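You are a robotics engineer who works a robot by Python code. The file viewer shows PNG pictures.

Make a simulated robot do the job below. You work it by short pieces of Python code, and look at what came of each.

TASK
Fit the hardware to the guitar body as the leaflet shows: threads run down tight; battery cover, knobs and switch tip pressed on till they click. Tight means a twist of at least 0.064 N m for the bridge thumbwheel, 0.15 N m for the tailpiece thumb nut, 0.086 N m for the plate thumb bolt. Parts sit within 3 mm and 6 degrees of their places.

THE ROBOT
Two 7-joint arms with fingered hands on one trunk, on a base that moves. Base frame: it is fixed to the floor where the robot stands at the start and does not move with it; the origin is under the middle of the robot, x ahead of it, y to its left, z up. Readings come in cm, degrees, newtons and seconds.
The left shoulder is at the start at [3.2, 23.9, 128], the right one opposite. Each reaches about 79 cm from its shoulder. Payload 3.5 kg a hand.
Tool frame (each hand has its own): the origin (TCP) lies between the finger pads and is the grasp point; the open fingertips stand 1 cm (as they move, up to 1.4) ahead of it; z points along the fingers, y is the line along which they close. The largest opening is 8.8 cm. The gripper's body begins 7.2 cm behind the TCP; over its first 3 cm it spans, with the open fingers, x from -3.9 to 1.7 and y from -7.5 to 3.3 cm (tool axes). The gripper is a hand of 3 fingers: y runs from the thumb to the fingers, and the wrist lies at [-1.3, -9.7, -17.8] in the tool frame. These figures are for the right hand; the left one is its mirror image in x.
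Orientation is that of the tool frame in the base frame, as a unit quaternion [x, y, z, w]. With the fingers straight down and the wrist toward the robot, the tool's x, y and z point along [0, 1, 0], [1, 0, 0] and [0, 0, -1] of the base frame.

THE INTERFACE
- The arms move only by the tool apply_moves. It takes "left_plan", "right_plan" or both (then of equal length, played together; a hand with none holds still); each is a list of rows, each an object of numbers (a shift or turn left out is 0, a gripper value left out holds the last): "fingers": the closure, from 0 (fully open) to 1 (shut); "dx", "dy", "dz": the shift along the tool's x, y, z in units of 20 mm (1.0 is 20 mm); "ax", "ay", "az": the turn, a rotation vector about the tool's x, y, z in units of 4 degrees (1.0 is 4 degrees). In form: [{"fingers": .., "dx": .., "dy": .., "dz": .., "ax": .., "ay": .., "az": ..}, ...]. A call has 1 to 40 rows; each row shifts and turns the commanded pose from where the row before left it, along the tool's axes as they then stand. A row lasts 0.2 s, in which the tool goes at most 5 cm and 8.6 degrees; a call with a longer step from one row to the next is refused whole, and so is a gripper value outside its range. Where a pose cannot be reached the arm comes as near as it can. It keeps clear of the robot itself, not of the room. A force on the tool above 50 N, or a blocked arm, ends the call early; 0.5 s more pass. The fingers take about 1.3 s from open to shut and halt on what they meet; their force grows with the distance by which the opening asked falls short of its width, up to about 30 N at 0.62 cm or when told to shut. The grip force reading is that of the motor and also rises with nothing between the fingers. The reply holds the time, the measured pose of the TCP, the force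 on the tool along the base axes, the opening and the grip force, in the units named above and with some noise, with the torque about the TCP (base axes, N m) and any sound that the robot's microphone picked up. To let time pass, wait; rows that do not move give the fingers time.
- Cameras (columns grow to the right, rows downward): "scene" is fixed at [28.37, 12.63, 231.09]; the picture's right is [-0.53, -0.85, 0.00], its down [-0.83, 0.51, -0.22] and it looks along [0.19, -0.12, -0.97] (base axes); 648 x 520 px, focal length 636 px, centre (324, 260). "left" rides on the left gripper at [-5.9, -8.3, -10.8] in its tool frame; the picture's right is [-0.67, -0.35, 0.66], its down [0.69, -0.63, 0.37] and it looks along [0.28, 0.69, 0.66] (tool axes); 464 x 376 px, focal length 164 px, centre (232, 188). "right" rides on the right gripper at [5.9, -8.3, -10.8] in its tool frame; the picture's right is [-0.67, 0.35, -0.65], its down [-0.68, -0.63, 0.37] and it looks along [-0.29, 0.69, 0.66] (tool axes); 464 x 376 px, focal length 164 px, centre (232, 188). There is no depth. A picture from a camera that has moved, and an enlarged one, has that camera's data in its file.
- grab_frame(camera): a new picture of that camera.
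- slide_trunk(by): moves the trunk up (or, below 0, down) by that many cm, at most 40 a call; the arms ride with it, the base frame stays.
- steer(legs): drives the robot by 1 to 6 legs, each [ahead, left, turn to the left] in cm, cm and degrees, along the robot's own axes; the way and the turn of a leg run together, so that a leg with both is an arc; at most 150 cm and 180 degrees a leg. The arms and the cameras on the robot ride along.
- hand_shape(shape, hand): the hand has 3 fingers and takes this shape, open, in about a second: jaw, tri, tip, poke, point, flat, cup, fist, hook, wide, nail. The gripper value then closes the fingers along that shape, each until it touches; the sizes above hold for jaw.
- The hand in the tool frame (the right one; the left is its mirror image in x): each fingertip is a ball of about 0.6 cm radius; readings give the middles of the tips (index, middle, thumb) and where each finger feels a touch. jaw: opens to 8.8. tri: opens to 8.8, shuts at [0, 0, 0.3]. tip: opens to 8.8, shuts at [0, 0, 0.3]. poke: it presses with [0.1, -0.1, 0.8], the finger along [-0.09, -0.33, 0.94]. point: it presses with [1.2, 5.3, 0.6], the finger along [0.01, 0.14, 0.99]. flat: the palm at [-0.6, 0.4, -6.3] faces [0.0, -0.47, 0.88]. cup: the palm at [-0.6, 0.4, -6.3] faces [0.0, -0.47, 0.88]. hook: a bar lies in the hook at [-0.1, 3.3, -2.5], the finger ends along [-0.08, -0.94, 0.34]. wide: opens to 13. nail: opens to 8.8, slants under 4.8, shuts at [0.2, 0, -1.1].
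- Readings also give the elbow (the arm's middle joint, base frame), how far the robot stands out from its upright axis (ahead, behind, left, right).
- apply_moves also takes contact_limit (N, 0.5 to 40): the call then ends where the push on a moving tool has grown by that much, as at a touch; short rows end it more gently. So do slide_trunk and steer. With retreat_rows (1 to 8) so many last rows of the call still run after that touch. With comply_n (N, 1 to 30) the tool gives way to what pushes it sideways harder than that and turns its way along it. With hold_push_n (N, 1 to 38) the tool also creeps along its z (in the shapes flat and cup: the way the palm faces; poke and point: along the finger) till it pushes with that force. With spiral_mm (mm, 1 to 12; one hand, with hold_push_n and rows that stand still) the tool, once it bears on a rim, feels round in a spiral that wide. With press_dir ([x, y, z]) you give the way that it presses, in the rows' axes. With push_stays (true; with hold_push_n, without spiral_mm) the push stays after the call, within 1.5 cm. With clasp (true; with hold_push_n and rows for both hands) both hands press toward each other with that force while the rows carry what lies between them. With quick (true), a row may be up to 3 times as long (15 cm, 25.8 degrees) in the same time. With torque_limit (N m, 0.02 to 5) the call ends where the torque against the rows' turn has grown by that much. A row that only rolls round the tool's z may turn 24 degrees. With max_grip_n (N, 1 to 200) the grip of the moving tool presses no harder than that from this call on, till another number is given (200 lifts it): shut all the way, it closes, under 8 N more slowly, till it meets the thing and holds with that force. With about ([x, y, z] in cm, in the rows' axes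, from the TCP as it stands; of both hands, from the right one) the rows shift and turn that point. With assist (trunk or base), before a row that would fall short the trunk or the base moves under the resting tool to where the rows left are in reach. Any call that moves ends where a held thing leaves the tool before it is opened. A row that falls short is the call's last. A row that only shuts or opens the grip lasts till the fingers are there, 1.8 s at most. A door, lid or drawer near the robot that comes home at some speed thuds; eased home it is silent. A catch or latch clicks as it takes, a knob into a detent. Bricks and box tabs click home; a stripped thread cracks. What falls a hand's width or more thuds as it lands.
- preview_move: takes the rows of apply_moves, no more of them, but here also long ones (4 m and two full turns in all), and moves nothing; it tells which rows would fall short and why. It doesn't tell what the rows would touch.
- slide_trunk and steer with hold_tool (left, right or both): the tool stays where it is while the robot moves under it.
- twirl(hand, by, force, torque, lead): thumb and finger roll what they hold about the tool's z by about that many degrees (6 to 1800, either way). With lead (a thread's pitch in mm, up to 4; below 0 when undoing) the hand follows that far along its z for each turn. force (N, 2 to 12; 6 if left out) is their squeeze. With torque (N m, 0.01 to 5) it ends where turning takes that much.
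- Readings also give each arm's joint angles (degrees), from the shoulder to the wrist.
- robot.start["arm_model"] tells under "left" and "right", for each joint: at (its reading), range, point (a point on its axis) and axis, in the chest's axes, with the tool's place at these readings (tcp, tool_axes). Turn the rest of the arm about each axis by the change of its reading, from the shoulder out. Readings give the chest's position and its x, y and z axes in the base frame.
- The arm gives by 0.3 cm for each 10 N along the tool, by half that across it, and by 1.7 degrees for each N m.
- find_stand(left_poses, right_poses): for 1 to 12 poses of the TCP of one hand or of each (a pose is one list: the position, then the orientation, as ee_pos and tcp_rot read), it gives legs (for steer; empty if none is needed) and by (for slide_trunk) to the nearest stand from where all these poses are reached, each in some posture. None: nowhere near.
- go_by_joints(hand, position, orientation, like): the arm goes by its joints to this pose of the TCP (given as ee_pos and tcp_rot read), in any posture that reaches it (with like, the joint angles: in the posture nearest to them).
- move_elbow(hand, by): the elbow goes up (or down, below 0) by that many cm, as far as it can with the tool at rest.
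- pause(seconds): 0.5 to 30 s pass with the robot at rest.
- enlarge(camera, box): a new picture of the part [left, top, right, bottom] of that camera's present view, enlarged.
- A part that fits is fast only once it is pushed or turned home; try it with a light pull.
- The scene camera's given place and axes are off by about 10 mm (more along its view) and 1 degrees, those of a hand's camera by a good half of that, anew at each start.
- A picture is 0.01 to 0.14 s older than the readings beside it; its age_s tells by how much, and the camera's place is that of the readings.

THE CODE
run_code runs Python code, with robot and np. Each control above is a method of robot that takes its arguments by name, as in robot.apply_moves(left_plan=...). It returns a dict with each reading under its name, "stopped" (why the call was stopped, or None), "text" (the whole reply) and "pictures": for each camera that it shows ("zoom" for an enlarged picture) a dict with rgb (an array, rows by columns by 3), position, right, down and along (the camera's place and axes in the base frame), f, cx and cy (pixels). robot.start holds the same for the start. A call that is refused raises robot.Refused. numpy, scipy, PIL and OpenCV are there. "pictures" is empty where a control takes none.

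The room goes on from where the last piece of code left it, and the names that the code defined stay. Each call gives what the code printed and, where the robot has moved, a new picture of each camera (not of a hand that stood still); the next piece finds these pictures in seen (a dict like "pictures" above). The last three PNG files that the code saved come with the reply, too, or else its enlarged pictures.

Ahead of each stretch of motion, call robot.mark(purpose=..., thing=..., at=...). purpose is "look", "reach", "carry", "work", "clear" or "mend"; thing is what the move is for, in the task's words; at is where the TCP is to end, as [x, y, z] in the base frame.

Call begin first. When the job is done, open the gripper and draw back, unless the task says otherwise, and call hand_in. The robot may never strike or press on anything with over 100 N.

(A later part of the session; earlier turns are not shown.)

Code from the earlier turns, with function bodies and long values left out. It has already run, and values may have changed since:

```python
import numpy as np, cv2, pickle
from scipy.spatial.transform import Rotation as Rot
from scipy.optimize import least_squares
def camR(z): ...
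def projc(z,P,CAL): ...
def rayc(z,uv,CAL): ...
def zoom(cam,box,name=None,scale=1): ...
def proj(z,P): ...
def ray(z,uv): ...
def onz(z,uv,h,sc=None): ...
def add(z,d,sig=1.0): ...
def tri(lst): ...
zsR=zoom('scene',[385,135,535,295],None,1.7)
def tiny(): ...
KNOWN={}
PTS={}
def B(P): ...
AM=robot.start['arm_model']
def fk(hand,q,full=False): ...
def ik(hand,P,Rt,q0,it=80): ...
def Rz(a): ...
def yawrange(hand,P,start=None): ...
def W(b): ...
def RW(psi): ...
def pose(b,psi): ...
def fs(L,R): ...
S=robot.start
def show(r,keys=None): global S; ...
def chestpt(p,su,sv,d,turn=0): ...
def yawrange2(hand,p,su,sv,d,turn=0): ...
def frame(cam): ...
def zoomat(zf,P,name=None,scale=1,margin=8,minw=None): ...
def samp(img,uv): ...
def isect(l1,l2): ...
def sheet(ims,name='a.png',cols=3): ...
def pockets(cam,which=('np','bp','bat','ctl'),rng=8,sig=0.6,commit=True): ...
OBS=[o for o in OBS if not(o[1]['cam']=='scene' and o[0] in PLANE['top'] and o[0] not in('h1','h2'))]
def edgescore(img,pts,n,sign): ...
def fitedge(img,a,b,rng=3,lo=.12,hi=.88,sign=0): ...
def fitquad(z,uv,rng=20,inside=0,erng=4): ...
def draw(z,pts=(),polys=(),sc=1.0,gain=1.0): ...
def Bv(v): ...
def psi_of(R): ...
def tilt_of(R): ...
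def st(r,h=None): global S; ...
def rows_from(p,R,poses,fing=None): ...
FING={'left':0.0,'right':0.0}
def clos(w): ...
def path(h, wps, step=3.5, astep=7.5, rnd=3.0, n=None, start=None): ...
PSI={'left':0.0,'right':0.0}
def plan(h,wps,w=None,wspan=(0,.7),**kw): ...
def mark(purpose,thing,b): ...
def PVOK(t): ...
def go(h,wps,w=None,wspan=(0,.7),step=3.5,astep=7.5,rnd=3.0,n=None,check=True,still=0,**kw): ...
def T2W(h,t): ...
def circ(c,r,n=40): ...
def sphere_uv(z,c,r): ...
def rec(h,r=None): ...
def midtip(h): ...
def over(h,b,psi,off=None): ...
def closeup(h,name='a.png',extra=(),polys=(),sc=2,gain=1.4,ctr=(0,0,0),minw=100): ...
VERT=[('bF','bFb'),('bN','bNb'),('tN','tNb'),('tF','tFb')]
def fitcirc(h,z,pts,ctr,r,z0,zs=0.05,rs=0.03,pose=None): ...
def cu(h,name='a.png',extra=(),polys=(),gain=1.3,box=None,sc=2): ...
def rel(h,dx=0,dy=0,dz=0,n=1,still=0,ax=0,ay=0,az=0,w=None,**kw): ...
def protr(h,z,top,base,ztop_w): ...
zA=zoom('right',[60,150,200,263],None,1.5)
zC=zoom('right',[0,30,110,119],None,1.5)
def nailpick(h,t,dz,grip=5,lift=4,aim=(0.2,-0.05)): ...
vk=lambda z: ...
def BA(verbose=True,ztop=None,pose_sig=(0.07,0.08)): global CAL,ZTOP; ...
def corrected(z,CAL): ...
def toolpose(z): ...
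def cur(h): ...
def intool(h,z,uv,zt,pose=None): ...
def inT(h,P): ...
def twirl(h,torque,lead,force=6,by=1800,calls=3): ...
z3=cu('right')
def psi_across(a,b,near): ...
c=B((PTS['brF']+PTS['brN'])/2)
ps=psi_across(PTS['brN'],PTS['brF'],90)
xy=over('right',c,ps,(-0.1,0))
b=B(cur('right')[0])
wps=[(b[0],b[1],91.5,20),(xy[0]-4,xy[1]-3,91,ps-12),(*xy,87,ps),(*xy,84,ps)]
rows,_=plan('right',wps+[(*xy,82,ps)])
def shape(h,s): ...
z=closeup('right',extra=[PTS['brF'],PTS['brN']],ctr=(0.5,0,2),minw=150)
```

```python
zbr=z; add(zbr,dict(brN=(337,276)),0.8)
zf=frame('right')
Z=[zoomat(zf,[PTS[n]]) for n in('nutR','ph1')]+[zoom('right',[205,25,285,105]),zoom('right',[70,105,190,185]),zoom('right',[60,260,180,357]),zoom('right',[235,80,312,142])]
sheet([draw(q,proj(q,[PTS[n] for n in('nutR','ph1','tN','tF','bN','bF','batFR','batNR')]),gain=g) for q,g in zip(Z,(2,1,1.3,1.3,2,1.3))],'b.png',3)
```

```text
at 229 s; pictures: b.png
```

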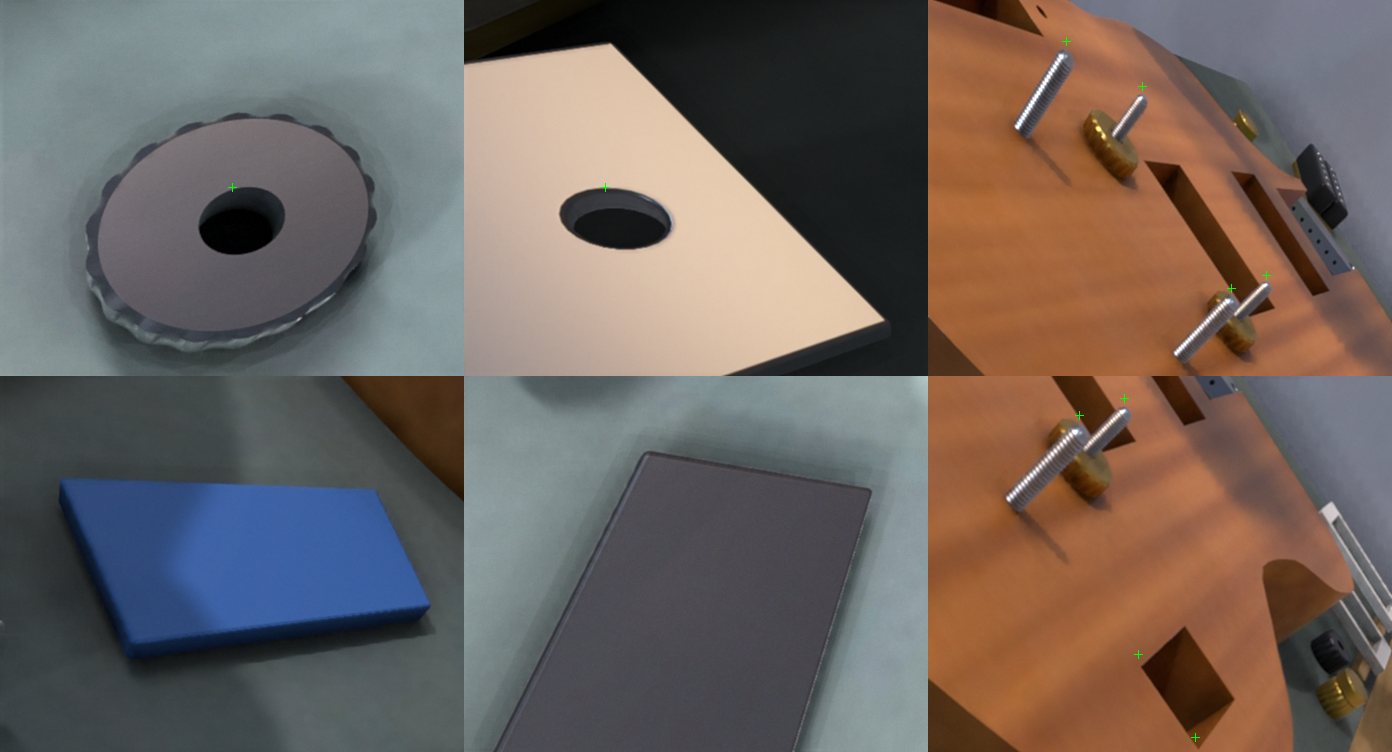

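```python
def addsheet(Z,d,cols=3,sig=1.0,sc=1):
    w,h=int(464*sc),int(376*sc)
    for n,(x,y) in d if isinstance(d,list) else d.items():
        k=int(y//h)*cols+int(x//w); z=dict(Z[k]); z['scale']=sc; add(z,{n:(x%w,y%h)},sig)
addsheet(Z,[('nutR',(242,220)),('ph1',(616,218)),('tN',(1067,54)),('bN',(1144,98)),('bF',(1268,285)),('tF',(1233,299)),('tF',(1082,428)),('batNR',(1141,667)),('batNL',(1185,627)),('batFL',(1234,700)),('batFR',(1199,748)),('bpNR',(1145,161)),('bpNL',(1179,164)),('npNR',(1231,172)),('npFL',(1329,292)),
 ('cov1',(648,453)),('cov2',(873,488)),('fR1',(377,490)),('fR2',(430,604)),('fR3',(133,643)),('fR4',(65,478))])
OBS[-4:]=[(n,o[1],o[2],o[3]) for n,o in zip(['fR4','fR1','fR2','fR3'],OBS[-4:])]
add(zsR,dict(fR1=(240,389),fR2=(389,421),fR3=(374,498),fR4=(225,466),cov1=(425,210),cov2=(531,143),cov3=(577,208),cov4=(471,275)),1.0)
OBS=[o for o in OBS if not(o[0].startswith('cov') and o[1]['cam']=='right')]
add(zA,dict(cov4=(68,358),cov1=(204,94),cov2=(612,228),cov3=(573,441)),1.5)
addsheet(Z,[('cov4',(648,453)),('cov1',(873,488))],sig=1.5)
sd=BA()
for n in ['bF','bN','tF','tN','h1','h2','brF','brN','nutR','ph1','ph2','cov1','cov2','cov3','cov4','fR1','fR2','fR3','fR4']: print(n,B(PTS[n]),sd[n])
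print(inT('right',[PTS['brN'],PTS['brF']]),B(cur('right')[0])); tiny()
```

```text
scene [ 0.11   0.663 -1.163 -0.68  -0.146 -1.013] +- [0.5   0.583 0.256 0.219 0.187 0.082]
left [-0.168  0.105 -0.102  0.231 -0.126  0.771] +- [0.169 0.149 0.168 0.165 0.282 0.171]
right [ 0.044 -0.252 -0.91  -0.136 -0.27   0.529] +- [0.076 0.065 0.08  0.077 0.071 0.07 ]
ztop 85.43+-0.10 rms 0.69 worst [('batNR', 'right', 2.1), ('npFL', 'right', 2.0), ('bpNR', 'right', 1.7), ('npFL', 'left', 1.6), ('tNb', 'right', 1.6)] viewsd [0.041 0.033 0.022 0.031 0.028 0.034]
bF [-19.046  61.921  87.508] [0.067 0.064 0.099]
bN [-19.074  54.54   87.514] [0.066 0.063 0.1  ]
tF [-13.647  62.264  87.832] [0.064 0.066 0.098]
tN [-13.673  54.121  87.828] [0.064 0.063 0.098]
h1 [-22.206  48.456  85.435] [0.068 0.065 0.099]
h2 [-7.206 48.415 85.434] [0.073 0.066 0.099]
brF [ 2.813 75.566 82.132] [0.096 0.071 0.124]
brN [ 3.941 68.265 82.144] [0.07  0.069 0.114]
nutR [10.991 65.348 82.412] [0.062 0.061 0.114]
ph1 [10.281 59.385 83.344] [0.064 0.062 0.102]
ph2 [25.277 59.436 83.22 ] [0.115 0.107 0.213]
cov1 [10.457 71.179 82.221] [0.098 0.063 0.197]
cov2 [15.746 73.901 81.985] [0.16  0.139 0.323]
cov3 [17.437 70.721 81.67 ] [0.494 0.82  2.126]
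cov4 [12.097 67.903 82.329] [0.071 0.061 0.215]
fR1 [ 1.166 63.705 82.023] [0.065 0.085 0.123]
fR2 [ 7.539 61.605 81.999] [0.064 0.076 0.136]
fR3 [ 6.317 58.197 82.034] [0.068 0.082 0.128]
fR4 [-0.014 60.352 82.023] [0.063 0.091 0.121]
[[ 3.281 -0.055  1.903]
 [-4.107 -0.052  1.917]] [ 3.394 71.499 84.048]
at 229 s; pictures: t.png
```

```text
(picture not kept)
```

```python
def down(h,dx,dy,dz,az=0,**kw):
    n=max(2,int(np.ceil(abs(dz)/1.2))+1); w=np.ones(n); w[-1]=.5; w/=w.sum(); wl=np.zeros(n); m=max(1,n-1); wl[:m]=1/m
    rows=[dict(dx=float(dx*a/2),dy=float(dy*a/2),dz=float(dz*b/2),az=float(az*a/4)) for a,b in zip(wl,w)]; PSI[h]-=az
    return st(robot.apply_moves(**{h+'_plan':rows},**kw),h)
def shut(h,grip,**kw):
    FING[h]=1.0; return st(robot.apply_moves(**{h+'_plan':[{'fingers':1.0},{'dx':0}]},max_grip_n=grip,**kw),h)
mark('reach','bridge',(3.37,71.9,82.3))
down('right',-0.3,-0.02,84.05-82.3)
shut('right',12)
mark('carry','bridge',(3.37,71.9,85))
rel('right',dz=-2.4,n=3)
z=closeup('right',ctr=(0.5,0,0.5),minw=150)
```

```text
R t=229.8 b=[ 3.34 72.05 82.41] psi=98.7 tilt=[-0.3  0.1] F=[-0.4  1.4  3.5] T=[ 0.01  0.06 -0.01] w=3.0 gf=0.1 tips=[[0.5, 2.23, 0.45], [-0.88, 2.18, 0.46], [0.03, -2.31, 0.28]] q=[68, 37, -34, 38, 128, -109, -57] elb=[ 13.  45. 103.]
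  > right_touch: [[0.86, 2.29, 1.01], [-0.66, 2.03, 0.98], [0.32, -2.63, 1.03]]
  > right joints allow a turn about the tool's z of: [210.0, -10.0]
R t=230.7 b=[ 3.25 72.   82.59] psi=98.7 tilt=[-0.5  0.2] F=[-1.9 -0.3  2.8] T=[-0.03  0.07 -0.02] w=0.76 gf=0.1 tips=[[0.56, 0.97, 0.52], [-0.94, 1.1, 0.36], [-0.01, -1.39, 0.27]] q=[68, 37, -34, 38, 128, -109, -57] elb=[ 13.  45. 103.]
  > left_mean force: [-0.11, -0.13, -0.15]
  > right_mean force: [1.2, 1.34, 3.3]
  > right_touch: [[0.82, 1.05, 0.98], [-0.88, 0.57, 0.51], [0.0, -0.84, 0.29]]
  > right joints allow a turn about the tool's z of: [210.0, -10.0]
R t=232.4 b=[ 3.47 71.99 84.71] psi=98.8 tilt=[-0.3  0.1] F=[-0.8 -0.5 -1.1] T=[ 0.03 -0.04 -0.02] w=0.56 gf=11.6 tips=[[0.56, 0.88, 0.41], [-1.01, 0.97, 0.27], [0.01, -1.29, 0.36]] q=[68, 39, -34, 43, 130, -111, -53] elb=[ 14.  45. 103.]
  > right_touch: [[0.54, 0.5, 0.36], [-0.99, 0.56, 0.28], [-0.05, -0.86, 0.3]]
  > right joints allow a turn about the tool's z of: [180.0, -10.0]
at 232 s; pictures: scene, right, a.png
```

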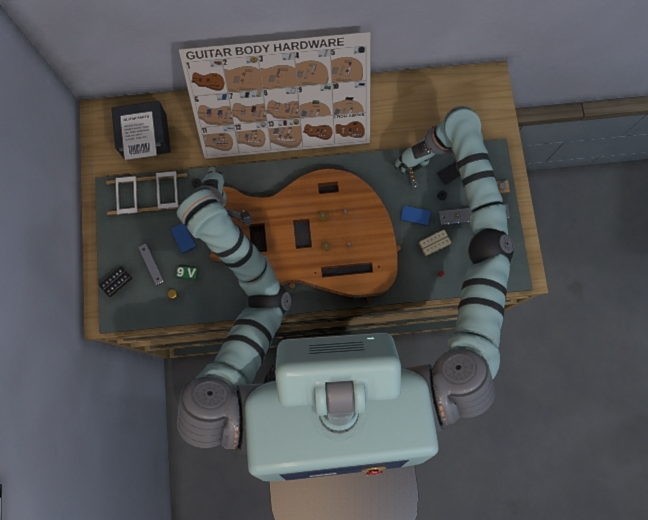

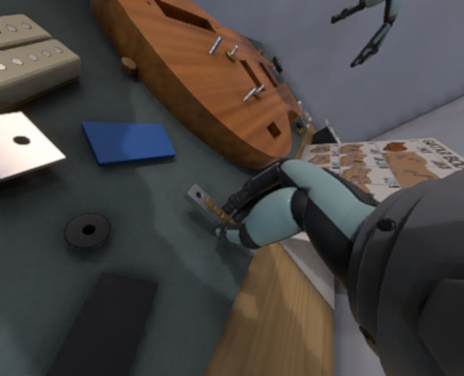

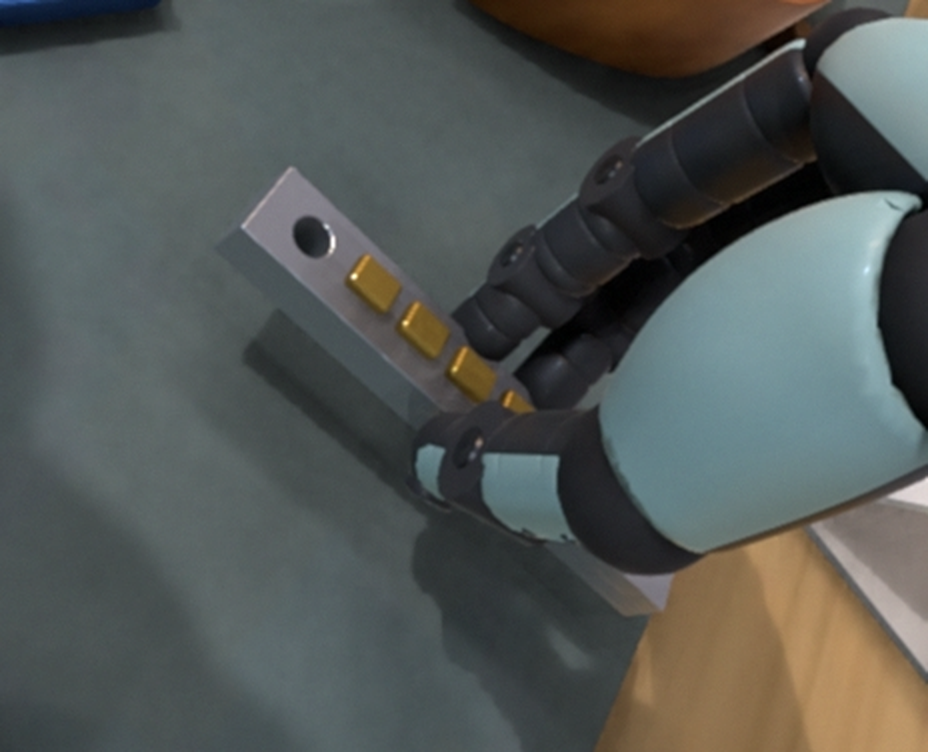

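```python
zbh=z
KNOWN['w1']=KNOWN['w2']=(np.array([0,0,81.84]),np.array([1e3,1e3,0.04])); sd=BA(); MAT=81.3
c=(PTS['brF']+PTS['brN'])/2; ex=PTS['brN']-PTS['brF']; ex[2]=0; L=np.linalg.norm(ex); ex/=L; ey=np.cross([0,0,-1],ex); print(L,c[2])
for zz_,uv,hh in [(zbr,(316,211),c[2]),(zbr,(268,273),c[2]),(zbr,(247,289),MAT),(zC,(381,126),c[2]),(zC,(507,227),c[2]),(zC,(507,286),MAT)]:
    P=onz(zz_,uv,hh)-c; print(round(P@ex,2),round(P@ey,2))
def fitpose(z,model,uvs,x0,prior=None):
    # pose of a held part in the tool frame: x = shift(3), rotvec deg(3)
    p,R=toolpose(z); model=np.array(model,float); uvs=np.array(uvs,float)/z['scale']; x0=np.array(x0,float)
    prior=np.array(prior if prior is not None else [1,1,.15,5,5,10],float)
    def f(x): return np.r_[(proj(z,p+(Rot.from_rotvec(np.radians(x[3:])).apply(model)+x[:3])@R.T)-uvs).ravel()/0.8,(x-x0)/prior]
    s=least_squares(f,x0); sd=np.sqrt(np.diag(np.linalg.inv(s.jac.T@s.jac))); print('pose',s.x,'sd',sd,'res',np.round(s.fun[:-6]*.8,1)); return s.x
def ap(x,m): return Rot.from_rotvec(np.radians(x[3:])).apply(np.array(m,float))+x[:3]
Z=[zoom('right',[178,175,255,237.4]),zoom('right',[225,220,302,282.4])]
sheet([draw(q,sc=1.5,gain=1.4) for q in Z],'b.png',2)
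```

```text
scene [ 0.105  0.651 -1.244 -0.677 -0.143 -1.013] +- [0.5   0.583 0.255 0.219 0.187 0.082]
left [-0.22   0.077 -0.16   0.235 -0.131  0.767] +- [0.168 0.148 0.167 0.165 0.282 0.171]
right [ 0.1   -0.283 -0.968 -0.136 -0.269  0.528] +- [0.073 0.064 0.077 0.077 0.071 0.07 ]
ztop 85.52+-0.09 rms 0.69 worst [('batNR', 'right', 2.1), ('npFL', 'right', 2.0), ('bpNR', 'right', 1.7), ('npFL', 'left', 1.6), ('tNb', 'right', 1.6)] viewsd [0.041 0.033 0.022 0.031 0.028 0.034]
7.387813378238384 82.22585030252165
4.57 0.65
4.56 -0.75
4.52 -0.65
-4.54 0.67
-4.53 -0.7
-4.61 -0.66
at 232 s; pictures: b.png
```

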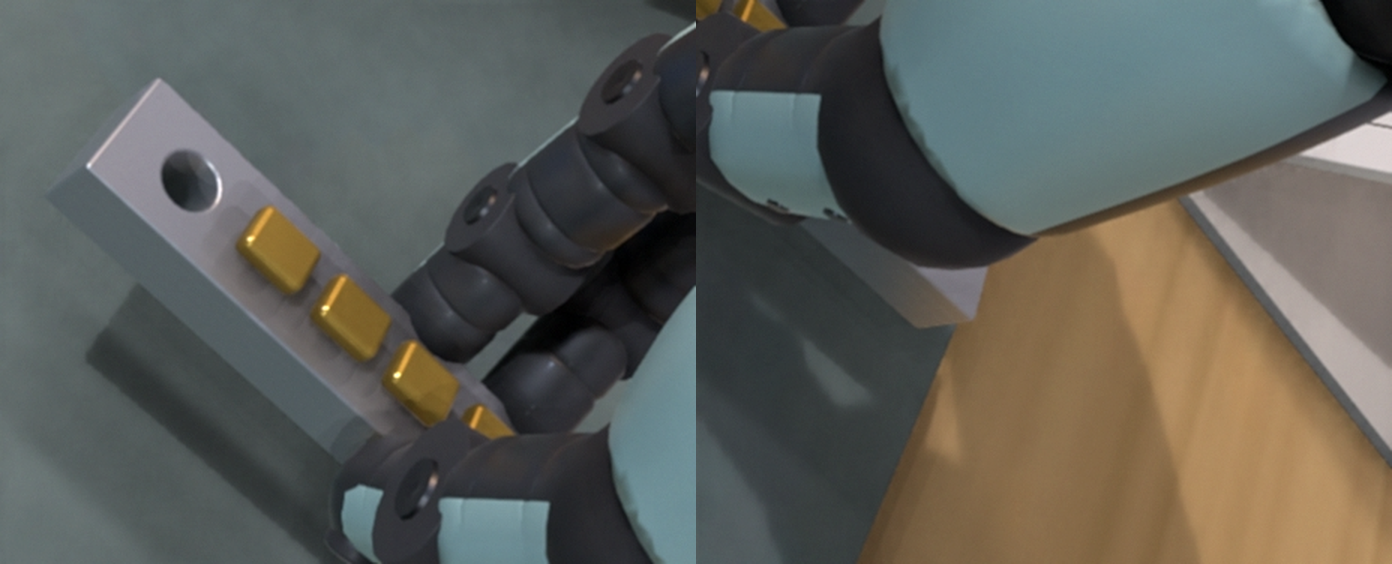

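```python
def conv(za,uv,zb,sc): return (np.array(uv)/sc-[za['cx'],za['cy']])/za['f']*zb['f']+[zb['cx'],zb['cy']]
MB=[(4.55,.7,0),(4.55,-.7,0),(4.55,-.7,.95),(3.7,0,0),(-4.55,-.7,0),(-4.55,-.7,.95)]
uvs=[np.array(u)/1.5 for u in[(159,78),(88,168),(47,195),(192,181)]]+[conv(Z[1],u,Z[0],1.5) for u in[(278,319),(225,328)]]
xb=fitpose(Z[0],MB,uvs,[-.15,-.15,0.2,0,0,0])
print(ap(xb,[(3.7,0,.95),(-3.7,0,.95)]))
print(B(PTS['bN']),B(PTS['bF']),psi_across(PTS['bN'],PTS['bF'],90))
```

```text
pose [ 0.009 -0.042  0.356 -1.893 -2.145  2.152] sd [0.011 0.029 0.042 0.754 0.446 0.302] res [ 3.8  0.1 -1.4 -1.2 -0.5  3.  -1.7 -1.5  1.9  0.4 -2.  -0.8]
[[ 3.668  0.13   1.44 ]
 [-3.722 -0.152  1.168]]
[-19.074  54.539  87.601] [-19.045  61.92   87.595] 89.7776679057458
at 232 s; pictures: none, as the robot has not moved
```

```python
MB=[(4.57,.65,0),(4.56,-.75,0),(4.56,-.75,.8),(3.69,0,0),(-4.53,-.72,0),(-4.53,-.72,.8)]
xb=fitpose(Z[0],MB,uvs,[-.15,-.15,0.25,0,0,0])
H=ap(xb,[(3.7,0,.8),(-3.7,0,.8)]); print(H)
def aim2(Ht,PA,PB,near):
    # hand (u,v,psi) so that tool points Ht[0],Ht[1] lie over PA,PB
    dw=Bv(np.asarray(PA)-np.asarray(PB)); dt=Bv(RW(0)@(Ht[0]-Ht[1])); a=np.degrees(np.arctan2(dw[1],dw[0])-np.arctan2(dt[1],dt[0])); a+=360*np.round((near-a)/360)
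    m=B((np.asarray(PA)+np.asarray(PB))/2)-Bv(RW(a)@((Ht[0]+Ht[1])/2)); return m,a
m,a=aim2(H,PTS['bN'],PTS['bF'],90); print(m,a)
mark('carry','bridge',(m[0],m[1],m[2]+0.8))
go('right',[(2,71,92.5,98),(m[0]+2,m[1]+1,92.5,a),(m[0],m[1],m[2]+0.8,a)],rnd=2.5)
zf=frame('right'); Z=[zoom('right',[168,175,245,237.4]),zoom('right',[215,225,292,287.4])]
sheet([draw(q,proj(q,[PTS['bN'],PTS['bF']]),sc=1.5,gain=1.4) for q in Z],'b.png',2)
```

```text
pose [ 0.038 -0.118  0.256  1.886 -0.029  1.107] sd [0.013 0.032 0.045 0.824 0.452 0.326] res [ 0.8  0.1 -0.8 -0.5 -0.1  1.8  0.5 -1.4 -0.2  0.  -0.1 -0. ]
[[ 3.737 -0.073  1.058]
 [-3.662 -0.216  1.052]]
[-19.205  58.265  88.653] 90.8835565332376
R t=235.8 b=[-19.43  58.39  89.23] psi=90.7 tilt=[ 0.1 -0.2] F=[-1.  -1.  -1.1] T=[0.   0.02 0.02] w=0.6 gf=12.2 tips=[[0.56, 0.88, 0.41], [-0.93, 1.06, 0.36], [0.01, -1.19, 0.22]] q=[63, 37, -44, 99, 108, -88, -2] elb=[ 14.  44. 100.]
  > right_touch: [[0.55, 0.51, 0.38], [-0.99, 0.66, 0.39], [-0.03, -0.85, 0.38]]
  > right joints allow a turn about the tool's z of: [120.0, -80.0]
at 236 s; pictures: scene, right, b.png
```

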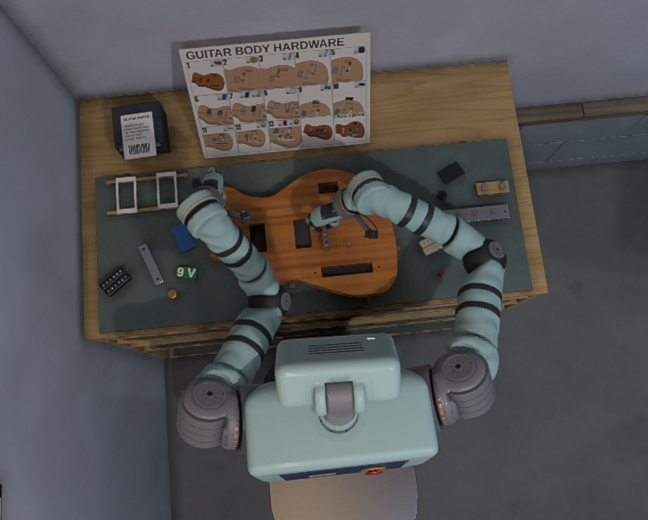

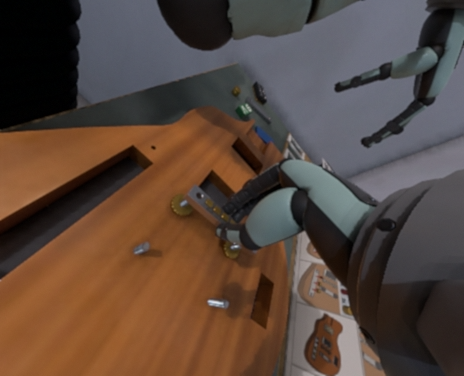

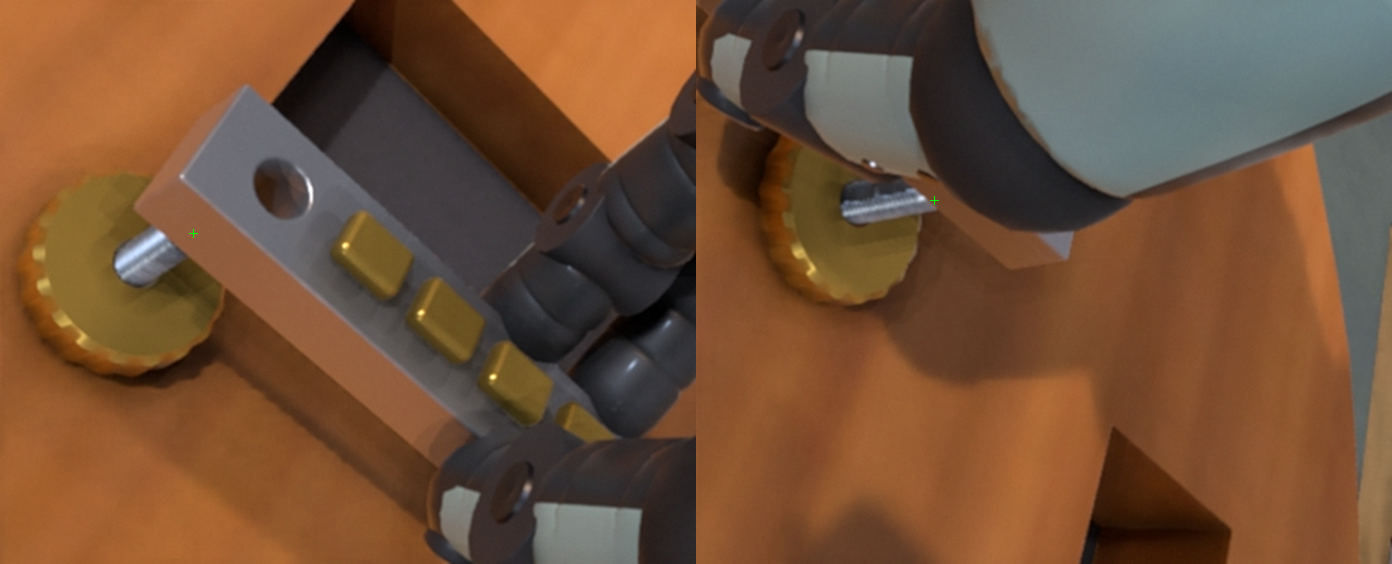

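```python
Zb=Z
uvs=[np.array(u)/1.5 for u in[(247,86),(181,177),(135,207),(283,188)]]+[conv(Zb[1],u,Zb[0],1.5) for u in[(372,259),(316,269)]]
addsheet(Zb,[('bNw',(137,264)),('bFw',(855,204))],cols=2,sc=1.5,sig=1.0)
VERT+=[('bN','bNw'),('bF','bFw')]; KNOWN['bNw']=KNOWN['bFw']=(np.array([0,0,86.08]),np.array([1e3,1e3,0.06]))
ims,RES=pockets('right',which=('bat',),rng=20,commit=True)
zf=frame('right'); Z=[zoomat(zf,[PTS[n]]) for n in('tN','tF','h1')]
sheet([draw(q,proj(q,[PTS[n] for n in('tN','tF','h1','ctlFL','ctlNL')])) for q in Z]+ims,'b.png',4)
```

```text
right bat [6.9, 8.4, 7.7, 6.5] [[-2.5, -6.9], [-2.6, -10.1], [-2.1, -10.2], [-1.6, -7.6]]
at 236 s; pictures: b.png
```

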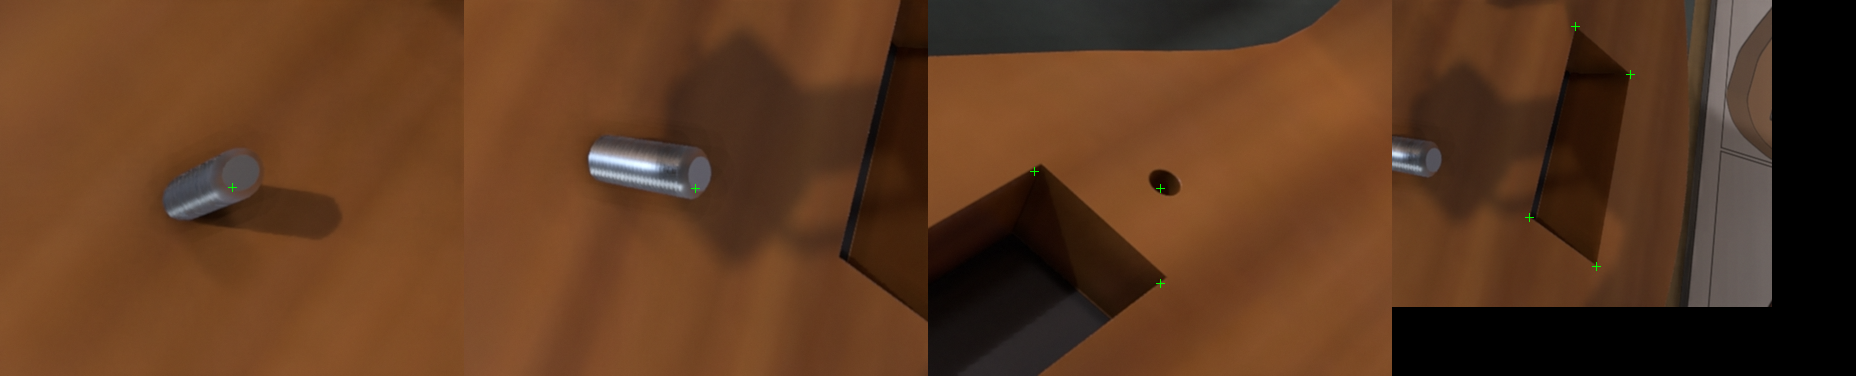

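```python
addsheet(Z,[('tN',(239,173)),('tF',(700,174)),('h1',(1164,182)),('ctlNL',(1040,164)),('ctlFL',(1167,277))],cols=4,sig=0.8)
sd=BA()
xb=fitpose(Zb[0],MB,uvs,[0,-.15,0.25,0,0,0])
H=ap(xb,[(3.7,0,.8),(-3.7,0,.8)]); T=inT('right',[PTS['bN'],PTS['bF']]); print(H,T,B(cur('right')[0]),sep='\n')
def corr2(H,T):
    dh=H[0]-H[1]; dt=T[0]-T[1]; az=np.degrees(np.arctan2(dt[1],dt[0])-np.arctan2(dh[1],dh[0])); az=(az+180)%360-180
    d=T.mean(0)-Rz(az)@H.mean(0); return d,az
print(corr2(H,T)); tiny()
```

```text
scene [-0.096  0.679 -1.243 -0.691 -0.078 -1.005] +- [0.486 0.574 0.247 0.215 0.182 0.078]
left [-0.255  0.145 -0.094  0.229 -0.025  0.77 ] +- [0.157 0.141 0.149 0.163 0.269 0.166]
right [ 0.031 -0.272 -0.99  -0.161 -0.244  0.497] +- [0.053 0.051 0.054 0.07  0.067 0.064]
ztop 85.46+-0.05 rms 0.71 worst [('batNR', 'right', 2.2), ('npFL', 'right', 2.1), ('batFR', 'right', 1.8), ('tNb', 'right', 1.8), ('bpNR', 'right', 1.8)] viewsd [0.042 0.039 0.025 0.031 0.031 0.043]
pose [ 0.046 -0.13   0.295  4.188  1.192 -1.325] sd [0.015 0.033 0.048 0.802 0.417 0.315] res [-0.3 -0.7 -0.7  0.4  0.9  1.4  0.4 -1.3 -0.9 -0.2  0.6  0.5]
[[ 3.76  -0.271  1.013]
 [-3.637 -0.106  1.173]]
[[ 3.918 -0.191  1.701]
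 [-3.468 -0.313  1.691]]
[-19.348  58.413  89.237]
(array([ 0.156, -0.066,  0.603]), np.float64(2.222090964668496))
at 236 s; pictures: t.png
```

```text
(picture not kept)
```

```python
mark('carry','bridge',(-19.27,58.25,87.15))
rel('right',dx=0.156,dy=-0.066,dz=0.25,az=2.2,n=2)
rel('right',still=14,hold_push_n=4)
z=closeup('right',ctr=(0.5,0,0.5),minw=130)
```

```text
R t=236.7 b=[-19.27  58.25  89.02] psi=88.5 tilt=[0.2 0.2] F=[ 0.9  0.7 -0.3] T=[ 0.02 -0.02  0.02] w=0.66 gf=11.8 tips=[[0.56, 0.88, 0.41], [-0.89, 0.93, 0.32], [-0.03, -1.22, 0.19]] q=[63, 37, -44, 100, 106, -86, 0] elb=[ 14.  44. 100.]
  > right_touch: [[0.55, 0.55, 0.41], [-0.91, 0.45, 0.27], [0.02, -0.97, 0.31]]
  > right joints allow a turn about the tool's z of: [110.0, -90.0]
R t=239.9 b=[-19.19  58.23  87.26] psi=88.6 tilt=[0.1 0. ] F=[ 0.7 -0.   3. ] T=[-0.03  0.02  0.02] w=0.62 gf=11.8 tips=[[0.56, 0.88, 0.41], [-0.87, 1.02, 0.25], [-0.03, -1.22, 0.19]] q=[60, 36, -45, 99, 104, -85, -1] elb=[14. 44. 99.]
  > left_mean force: [0.06, -0.17, 0.03]
  > right_mean force: [0.09, 0.26, -0.05]
  > right_touch: [[0.52, 0.53, 0.39], [-0.89, 0.58, 0.22], [-0.02, -0.88, 0.34]]
  > right joints allow a turn about the tool's z of: [110.0, -100.0]
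at 240 s; pictures: scene, right, a.png
```

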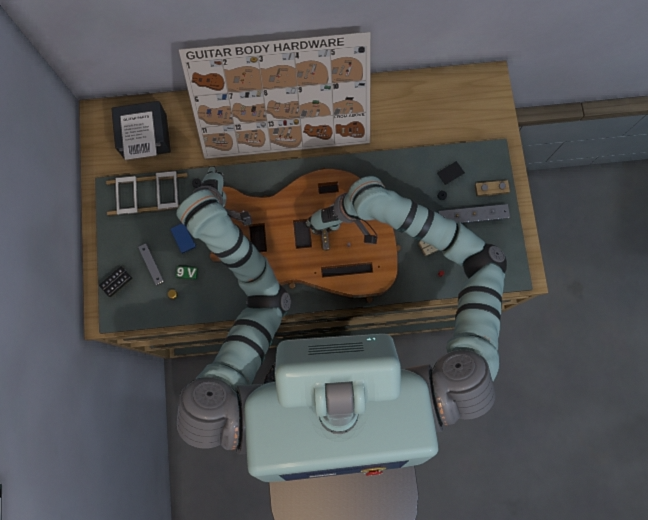

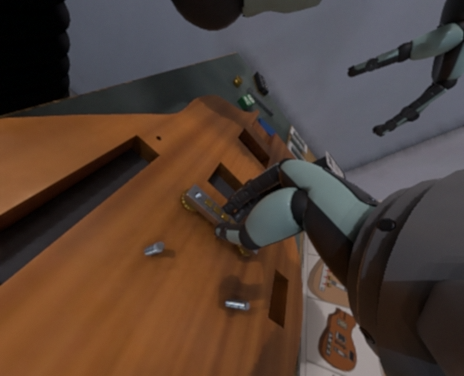

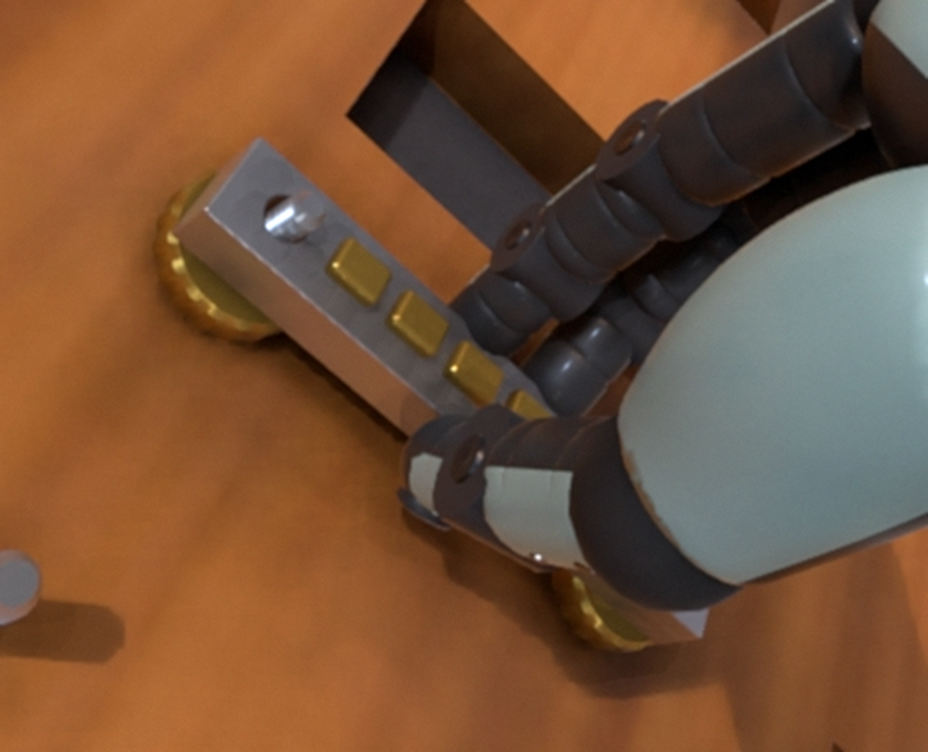

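```python
rel('right',still=3,hold_push_n=5)
mark('clear','bridge',(-19.2,58.2,92))
def openw(h,w,**kw):
    FING[h]=clos(w); return st(robot.apply_moves(**{h+'_plan':[{'fingers':float(clos(w))}]},**kw),h)
openw('right',3.0)
def chest(): return np.array(S['chest position']),np.array(S['chest axes']).T
def simpath(h,q,poses,wt=None):
    c,Rc=chest(); out=[]
    for p,R in poses:
        q,ok=ik(h,Rc.T@(p-c),Rc.T@R,q,60); pts=fk(h,q,True)[2]; out.append((q,ok,B(c+Rc@pts[3]),B(c+Rc@pts[5])))
    return out
q=np.array([-19,70,18,118,90,-60,11.]); ps_=[(W(np.array([22,49.3,84])*(1-t)+t*np.array([-19.1,62,89])),RW(20)) for t in np.linspace(0,1,20)]
o=simpath('right',q,ps_); print(o[0],o[-1])
for h in('left','right'): print(h,simpath(h,np.array(S[h+'_joint angles']),[cur(h)])[0],B(S[h+'_elbow']))
poses,_=path('left',[(-55,58,94,-40),(-61.2,55,85,-69)]); 
for x_ in simpath('left',np.array(S['left_joint angles']),poses): print(x_)
```

```text
R t=240.9 b=[-19.2   58.21  87.26] psi=88.5 tilt=[0.1 0. ] F=[ 0.8 -0.5  3.8] T=[ 0.03 -0.04  0.  ] w=0.57 gf=12.0 tips=[[0.56, 0.88, 0.41], [-0.86, 0.91, 0.41], [-0.03, -1.22, 0.19]] q=[60, 36, -45, 99, 104, -85, -1] elb=[14. 43. 99.]
  > left_mean force: [-0.29, -0.23, 0.12]
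  > right_mean force: [-0.03, 0.36, 4.03]
  > right_touch: [[0.49, 0.4, 0.43], [-0.95, 0.61, 0.45], [-0.02, -0.95, 0.32]]
  > right joints allow a turn about the tool's z of: [110.0, -100.0]
R t=242.9 b=[-19.16  58.23  87.27] psi=88.5 tilt=[ 0.2 -0. ] F=[-0.1  0.2 -0.4] T=[0.02 0.01 0.03] w=3.18 gf=0.0 tips=[[0.47, 2.1, 0.31], [-1.02, 2.1, 0.35], [-0.08, -2.22, 0.09]] q=[61, 36, -45, 99, 104, -85, -1] elb=[14. 44. 99.]
  > left_mean force: [-0.07, -0.01, 0.02]
  > right_mean force: [-0.08, 0.26, 0.3]
  > right joints allow a turn about the tool's z of: [110.0, -100.0]
(array([-18.988,  70.374,  18.415, 118.359,  90.89 , -60.158,  10.649]), True, array([ 31.592,  12.409, 103.544]), array([ 26.506,  40.633, 101.793])) (array([  59.536,   29.085,  -44.279,  109.627,   67.149, -109.58 ,   83.636]), True, array([10.521, 43.791, 96.589]), array([-14.59,  53.33, 106.79]))
left (array([  63.772,  -16.07 ,   29.306,  114.579,   43.014, -162.   ,   49.042]), True, array([-32.989,  40.979,  95.289]), array([-42.223,  55.184, 118.495])) [-33.183  40.59   95.35 ]
right (array([ 61.038,  36.732, -44.943,  99.438, 104.442, -85.634,  -2.148]), True, array([13.927, 43.832, 98.857]), array([ -9.502,  59.25 , 105.099])) [14.003 43.733 98.83 ]
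(array([  64.338,  -17.079,   33.652,  116.158,   43.503, -161.959,   42.465]), True, array([-32.635,  40.901,  95.435]), array([-43.935,  54.718, 117.951]))
(array([  67.665,  -19.459,   44.626,  118.537,   43.107, -162.   ,   27.797]), True, array([-31.552,  41.104,  96.512]), array([-47.331,  53.875, 116.846]))
(array([  74.105,  -21.   ,   58.402,  119.776,   40.659, -162.   ,   11.329]), False, array([-30.495,  41.958,  98.697]), array([-50.723,  53.161, 115.753]))
(array([  82.474,  -20.407,   73.377,  119.853,   36.428, -162.   ,   -5.946]), True, array([-30.042,  43.348, 101.713]), array([-53.995,  52.554, 114.64 ]))
(array([  90.063,  -16.932,   86.573,  118.683,   31.242, -162.   ,  -22.406]), True, array([-30.769,  45.026, 104.823]), array([-57.231,  52.051, 113.541]))
(array([  95.292,  -11.565,   96.478,  116.391,   25.553, -161.997,  -37.28 ]), True, array([-32.546,  46.626, 107.453]), array([-60.389,  51.669, 112.443]))
(array([  97.285,   -6.475,  102.941,  113.359,   21.03 , -161.872,  -49.507]), True, array([-34.659,  47.723, 108.803]), array([-63.061,  51.527, 110.912]))
(array([  96.822,   -2.545,  107.098,  109.759,   17.99 , -161.758,  -59.262]), True, array([-36.627,  48.351, 108.903]), array([-65.166,  51.685, 108.893]))
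(array([  95.377,    1.069,  110.039,  105.578,   15.034, -161.605,  -67.854]), True, array([-38.625,  48.761, 108.512]), array([-67.13 ,  51.977, 106.853]))
(array([  93.221,    4.341,  112.061,  100.981,   12.351, -161.438,  -75.522]), True, array([-40.594,  48.953, 107.744]), array([-68.978,  52.325, 104.815]))
(array([  91.354,    6.408,  112.993,   97.543,   10.76 , -161.364,  -80.335]), True, array([-41.931,  48.954, 107.012]), array([-70.201,  52.597, 103.388]))
(array([  90.486,    7.241,  113.293,   96.041,   10.186, -161.371,  -82.261]), True, array([-42.491,  48.922, 106.662]), array([-70.708,  52.708, 102.778]))
at 243 s; pictures: scene, right, 237_zoom.png, 239_zoom.png, 240_zoom.png
```

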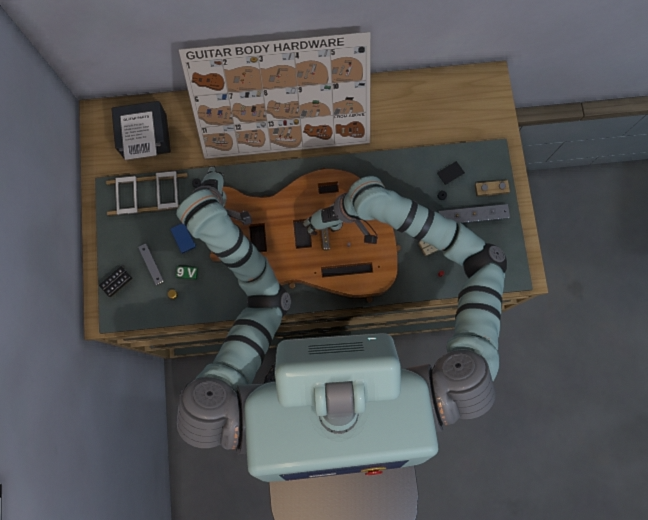

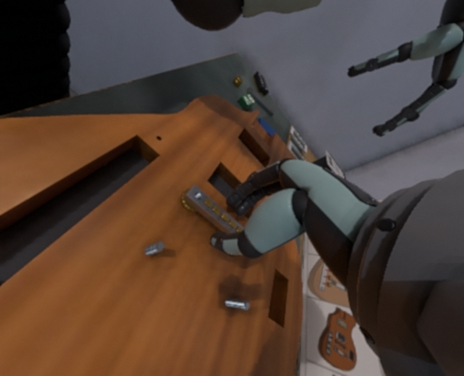

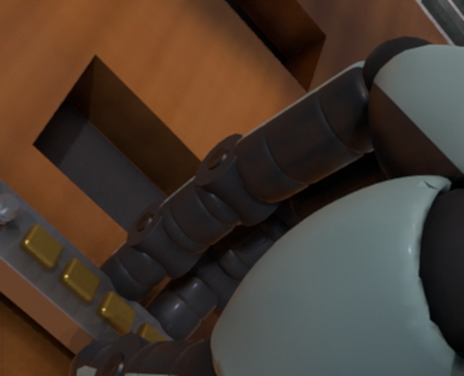

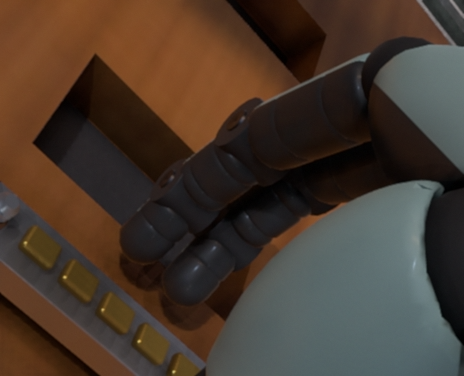

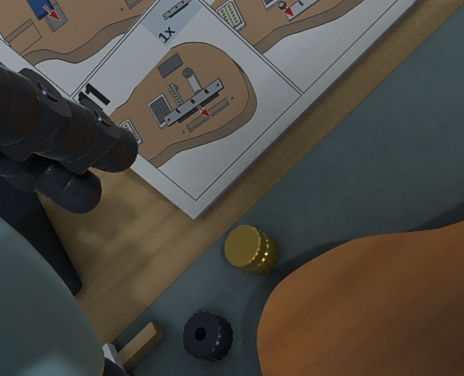

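```python
def family(h,b,psi,q0):
    c,Rc=chest(); P=Rc.T@(W(b)-c); Rt=Rc.T@RW(psi); q,ok=ik(h,P,Rt,q0,200); rg=np.array(AM[h]['range']); out=[]
    if not ok: print('no ik'); return []
    for sg in(-1,1):
        qq=q.copy(); prev=None; lst=[]
        for k in range(40):
            p,R,pts,axs=fk(h,qq,True); J=np.r_[np.cross(axs,p-pts).T,20*axs.T]; nv=np.linalg.svd(J)[2][-1]
            if prev is None: nv*=sg*np.sign(nv[1])
            elif nv@prev<0: nv=-nv
            prev=nv; q2,ok=ik(h,P,Rt,qq+14*nv,30)
            if not ok or np.linalg.norm(q2-qq)<5: break
            qq=q2; lst.append(qq.copy())
        out=lst[::-1]+[q] if sg<0 else out+lst
    for qq in out:
        pts=fk(h,qq,True)[2]; print(np.round(qq),'elb',np.round(B(c+Rc@pts[3])),'wr',np.round(B(c+Rc@pts[5])),'margin',round(np.minimum(qq-rg[:,0],rg[:,1]-qq).min()))
    return out
print('tp'); F1=family('left',(-61.2,55,82.3),-69,[30,40,-10,100,100,-90,0])
print('place'); F2=family('left',(-13.7,58,87),-90,[60,36,-45,99,104,-85,0])
tiny()
```

```text
tp
[  27.   27.   34.   93.  129. -162.   -1.] elb [-59.  30.  88.] wr [-71.  53. 100.] margin 2
[  26.   29.   31.   93.  125. -154.   -7.] elb [-60.  29.  88.] wr [-71.  53. 100.] margin 10
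[  24.   33.   27.   93.  122. -143.  -13.] elb [-62.  28.  89.] wr [-71.  53. 100.] margin 21
[  21.   38.   22.   93.  120. -133.  -18.] elb [-64.  27.  90.] wr [-71.  53. 100.] margin 31
[  19.   44.   17.   92.  120. -123.  -23.] elb [-66.  26.  91.] wr [-71.  53. 100.] margin 41
[  18.   50.   11.   92.  121. -113.  -27.] elb [-68.  25.  93.] wr [-71.  53. 100.] margin 43
[  16.   57.    5.   92.  122. -103.  -31.] elb [-70.  24.  96.] wr [-71.  53. 100.] margin 42
[ 16.  63.  -1.  92. 124. -94. -36.] elb [-72.  24.  99.] wr [-71.  53. 100.] margin 40
[ 17.  70.  -8.  92. 128. -85. -40.] elb [-73.  24. 101.] wr [-71.  53. 100.] margin 36
[ 19.  76. -16.  92. 131. -77. -45.] elb [-74.  24. 104.] wr [-71.  53. 100.] margin 33
[ 22.  81. -24.  93. 135. -71. -50.] elb [-74.  25. 107.] wr [-71.  53. 100.] margin 29
[ 27.  85. -34.  93. 139. -66. -54.] elb [-74.  26. 109.] wr [-71.  53. 100.] margin 25
[ 33.  88. -43.  93. 143. -61. -58.] elb [-74.  26. 111.] wr [-71.  53. 100.] margin 21
[ 40.  91. -53.  94. 147. -58. -62.] elb [-74.  27. 112.] wr [-71.  53. 100.] margin 17
[ 48.  92. -64.  94. 150. -55. -66.] elb [-74.  27. 113.] wr [-71.  53. 100.] margin 14
[ 56.  93. -74.  94. 154. -53. -69.] elb [-74.  28. 114.] wr [-71.  53. 100.] margin 10
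[ 64.  94. -84.  94. 157. -51. -73.] elb [-73.  29. 115.] wr [-71.  53. 100.] margin 7
[ 72.  94. -94.  94. 160. -49. -76.] elb [-73.  29. 116.] wr [-71.  53. 100.] margin 4
[ 76.  94. -99.  94. 162. -49. -78.] elb [-73.  30. 117.] wr [-71.  53. 100.] margin 2
place
[  49.  -21.    1.   87.   74. -139.   -4.] elb [-31.  35.  91.] wr [-23.  59. 105.] margin 2
[  49.  -16.   -5.   87.   77. -135.   -2.] elb [-33.  36.  91.] wr [-23.  59. 105.] margin 7
[  51.   -9.  -12.   87.   82. -128.    1.] elb [-36.  38.  90.] wr [-23.  59. 105.] margin 14
[  53.   -2.  -20.   88.   86. -120.    2.] elb [-39.  40.  91.] wr [-23.  59. 105.] margin 21
[  55.    5.  -27.   88.   90. -111.    2.] elb [-42.  41.  92.] wr [-23.  59. 105.] margin 28
[  59.   12.  -34.   88.   93. -102.    2.] elb [-45.  43.  94.] wr [-23.  59. 105.] margin 35
[ 63.  17. -42.  88.  95. -93.   1.] elb [-47.  45.  96.] wr [-23.  59. 105.] margin 40
[ 68.  22. -50.  89.  98. -84.   0.] elb [-48.  46.  99.] wr [-23.  59. 105.] margin 45
[ 73.  26. -58.  89. 101. -75.  -1.] elb [-49.  47. 102.] wr [-23.  59. 105.] margin 49
[ 79.  29. -66.  89. 104. -67.  -3.] elb [-50.  48. 105.] wr [-23.  59. 105.] margin 52
[ 85.  32. -74.  89. 108. -59.  -5.] elb [-50.  49. 108.] wr [-23.  59. 105.] margin 55
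[ 91.  33. -82.  89. 112. -51.  -8.] elb [-50.  49. 111.] wr [-23.  59. 105.] margin 52
[ 96.  33. -90.  89. 117. -44. -13.] elb [-49.  49. 113.] wr [-23.  59. 105.] margin 47
[102.  33. -98.  89. 124. -37. -18.] elb [-48.  49. 116.] wr [-23.  59. 105.] margin 40
[ 106.   32. -104.   89.  132.  -32.  -24.] elb [-47.  49. 118.] wr [-23.  59. 105.] margin 32
[ 110.   31. -109.   89.  140.  -28.  -32.] elb [-46.  49. 119.] wr [-23.  59. 105.] margin 24
[ 114.   29. -114.   89.  150.  -25.  -40.] elb [-45.  49. 121.] wr [-23.  59. 105.] margin 14
[ 116.   28. -118.   89.  159.  -23.  -48.] elb [-44.  49. 122.] wr [-23.  59. 105.] margin 5
at 243 s; pictures: t.png
```

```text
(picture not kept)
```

```python
b=B(cur('right')[0])
go('right',[(b[0],b[1],92.5,88.5)],step=3)
mark('reach','tailpiece',(-33,64,100))
st(robot.steer(legs=[[0,-8,0]])); print(B(np.r_[S['robot x, y, heading'][:2],0]),S['robot x, y, heading'])
shape('right','tip')
xy=over('right',B(PTS['nutR']),85,(0.1,0))
mark('reach','tailpiece thumb nut',(*xy,85))
go('right',[(xy[0]-4,xy[1]-1.5,91.5,85),(*xy,88,85),(*xy,85,85)],w=3.5)
z=cu('right',extra=[PTS['nutR']],box=[180,190,280,271])
print('tp'); F1=family('left',(-61.2,55,88),-69,[30,40,-10,100,100,-90,0])
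```

```text
R t=244.1 b=[-19.25  58.32  92.32] psi=88.5 tilt=[0.1 0. ] F=[-0.3 -0.  -0.2] T=[ 0.02  0.01 -0.01] w=3.11 gf=0.1 tips=[[0.47, 2.1, 0.31], [-1.02, 2.1, 0.35], [0.01, -2.11, 0.24]] q=[67, 39, -44, 101, 110, -88, 3] elb=[ 14.  45. 102.]
  > right joints allow a turn about the tool's z of: [120.0, -80.0]
L t=245.6 b=[-32.63  64.09 100.46] psi=0.1 tilt=[-0.1 -2.3] F=[ 0.1 -0.5  0.3] T=[-0.    0.03  0.01] w=8.78 gf=0.1 tips=[[-0.44, 4.89, 0.14], [0.87, 4.97, 0.32], [-0.01, -4.96, 0.14]] q=[63, -15, 29, 115, 45, -164, 51] elb=[-25.  41.  96.]
R t=245.6 b=[-10.89  58.24  92.38] psi=88.6 tilt=[0. 0.] F=[-0.1 -0.4  0.2] T=[ 0.01  0.   -0.03] w=3.11 gf=0.1 tips=[[0.47, 2.1, 0.31], [-1.02, 2.1, 0.35], [0.01, -2.11, 0.24]] q=[67, 39, -44, 101, 110, -88, 3] elb=[ 23.  45. 102.]
[-12.993  11.471   0.   ] [15.86, 6.99, -24.8]
R t=246.5 b=[-11.18  58.37  92.36] psi=88.6 tilt=[0.2 0. ] F=[ 0.3 -0.1  0.7] T=[0.01 0.   0.02] w=7.92 gf=0.0 tips=[[-0.05, 4.54, 0.29], [-0.77, -0.31, -3.61], [-0.01, -4.99, 0.04]] q=[67, 39, -44, 101, 110, -88, 3] elb=[ 22.  45. 102.]
R t=249.1 b=[11.02 65.38 84.88] psi=85.2 tilt=[-0.4 -0.1] F=[ 0.3  0.3 -0.4] T=[-0.02  0.01 -0.02] w=3.86 gf=0.1 tips=[[-0.03, 2.49, 0.45], [-0.83, -0.29, -3.89], [-0.01, -2.57, 0.29]] q=[51, 53, -32, 80, 124, -92, -33] elb=[ 31.  38. 101.]
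  > right joints allow a turn about the tool's z of: [140.0, -80.0]
tp
[  30.   44.   33.   81.  141. -162.   -2.] elb [-58.  30.  93.] wr [-71.  53. 106.] margin 2
[  28.   46.   30.   80.  137. -153.  -10.] elb [-59.  29.  94.] wr [-71.  53. 106.] margin 11
[  26.   50.   26.   80.  134. -143.  -17.] elb [-60.  28.  95.] wr [-71.  53. 106.] margin 21
[  23.   55.   21.   80.  133. -133.  -23.] elb [-61.  27.  97.] wr [-71.  53. 106.] margin 31
[  21.   60.   16.   80.  134. -123.  -29.] elb [-63.  26.  98.] wr [-71.  53. 106.] margin 30
[  19.   66.   10.   80.  136. -114.  -35.] elb [-64.  25. 101.] wr [-71.  53. 106.] margin 28
[  19.   72.    3.   80.  139. -105.  -40.] elb [-65.  25. 103.] wr [-71.  53. 106.] margin 25
[ 19.  78.  -4.  80. 142. -97. -46.] elb [-66.  24. 106.] wr [-71.  53. 106.] margin 22
[ 20.  83. -13.  80. 147. -90. -51.] elb [-66.  24. 108.] wr [-71.  53. 106.] margin 17
[ 23.  88. -22.  80. 151. -85. -56.] elb [-67.  25. 110.] wr [-71.  53. 106.] margin 13
[ 28.  91. -32.  80. 155. -81. -61.] elb [-67.  25. 112.] wr [-71.  53. 106.] margin 9
[ 35.  94. -42.  81. 159. -78. -64.] elb [-66.  25. 114.] wr [-71.  53. 106.] margin 5
[ 42.  96. -52.  81. 162. -75. -68.] elb [-66.  26. 115.] wr [-71.  53. 106.] margin 2
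at 249 s; pictures: scene, right, left, a.png
```

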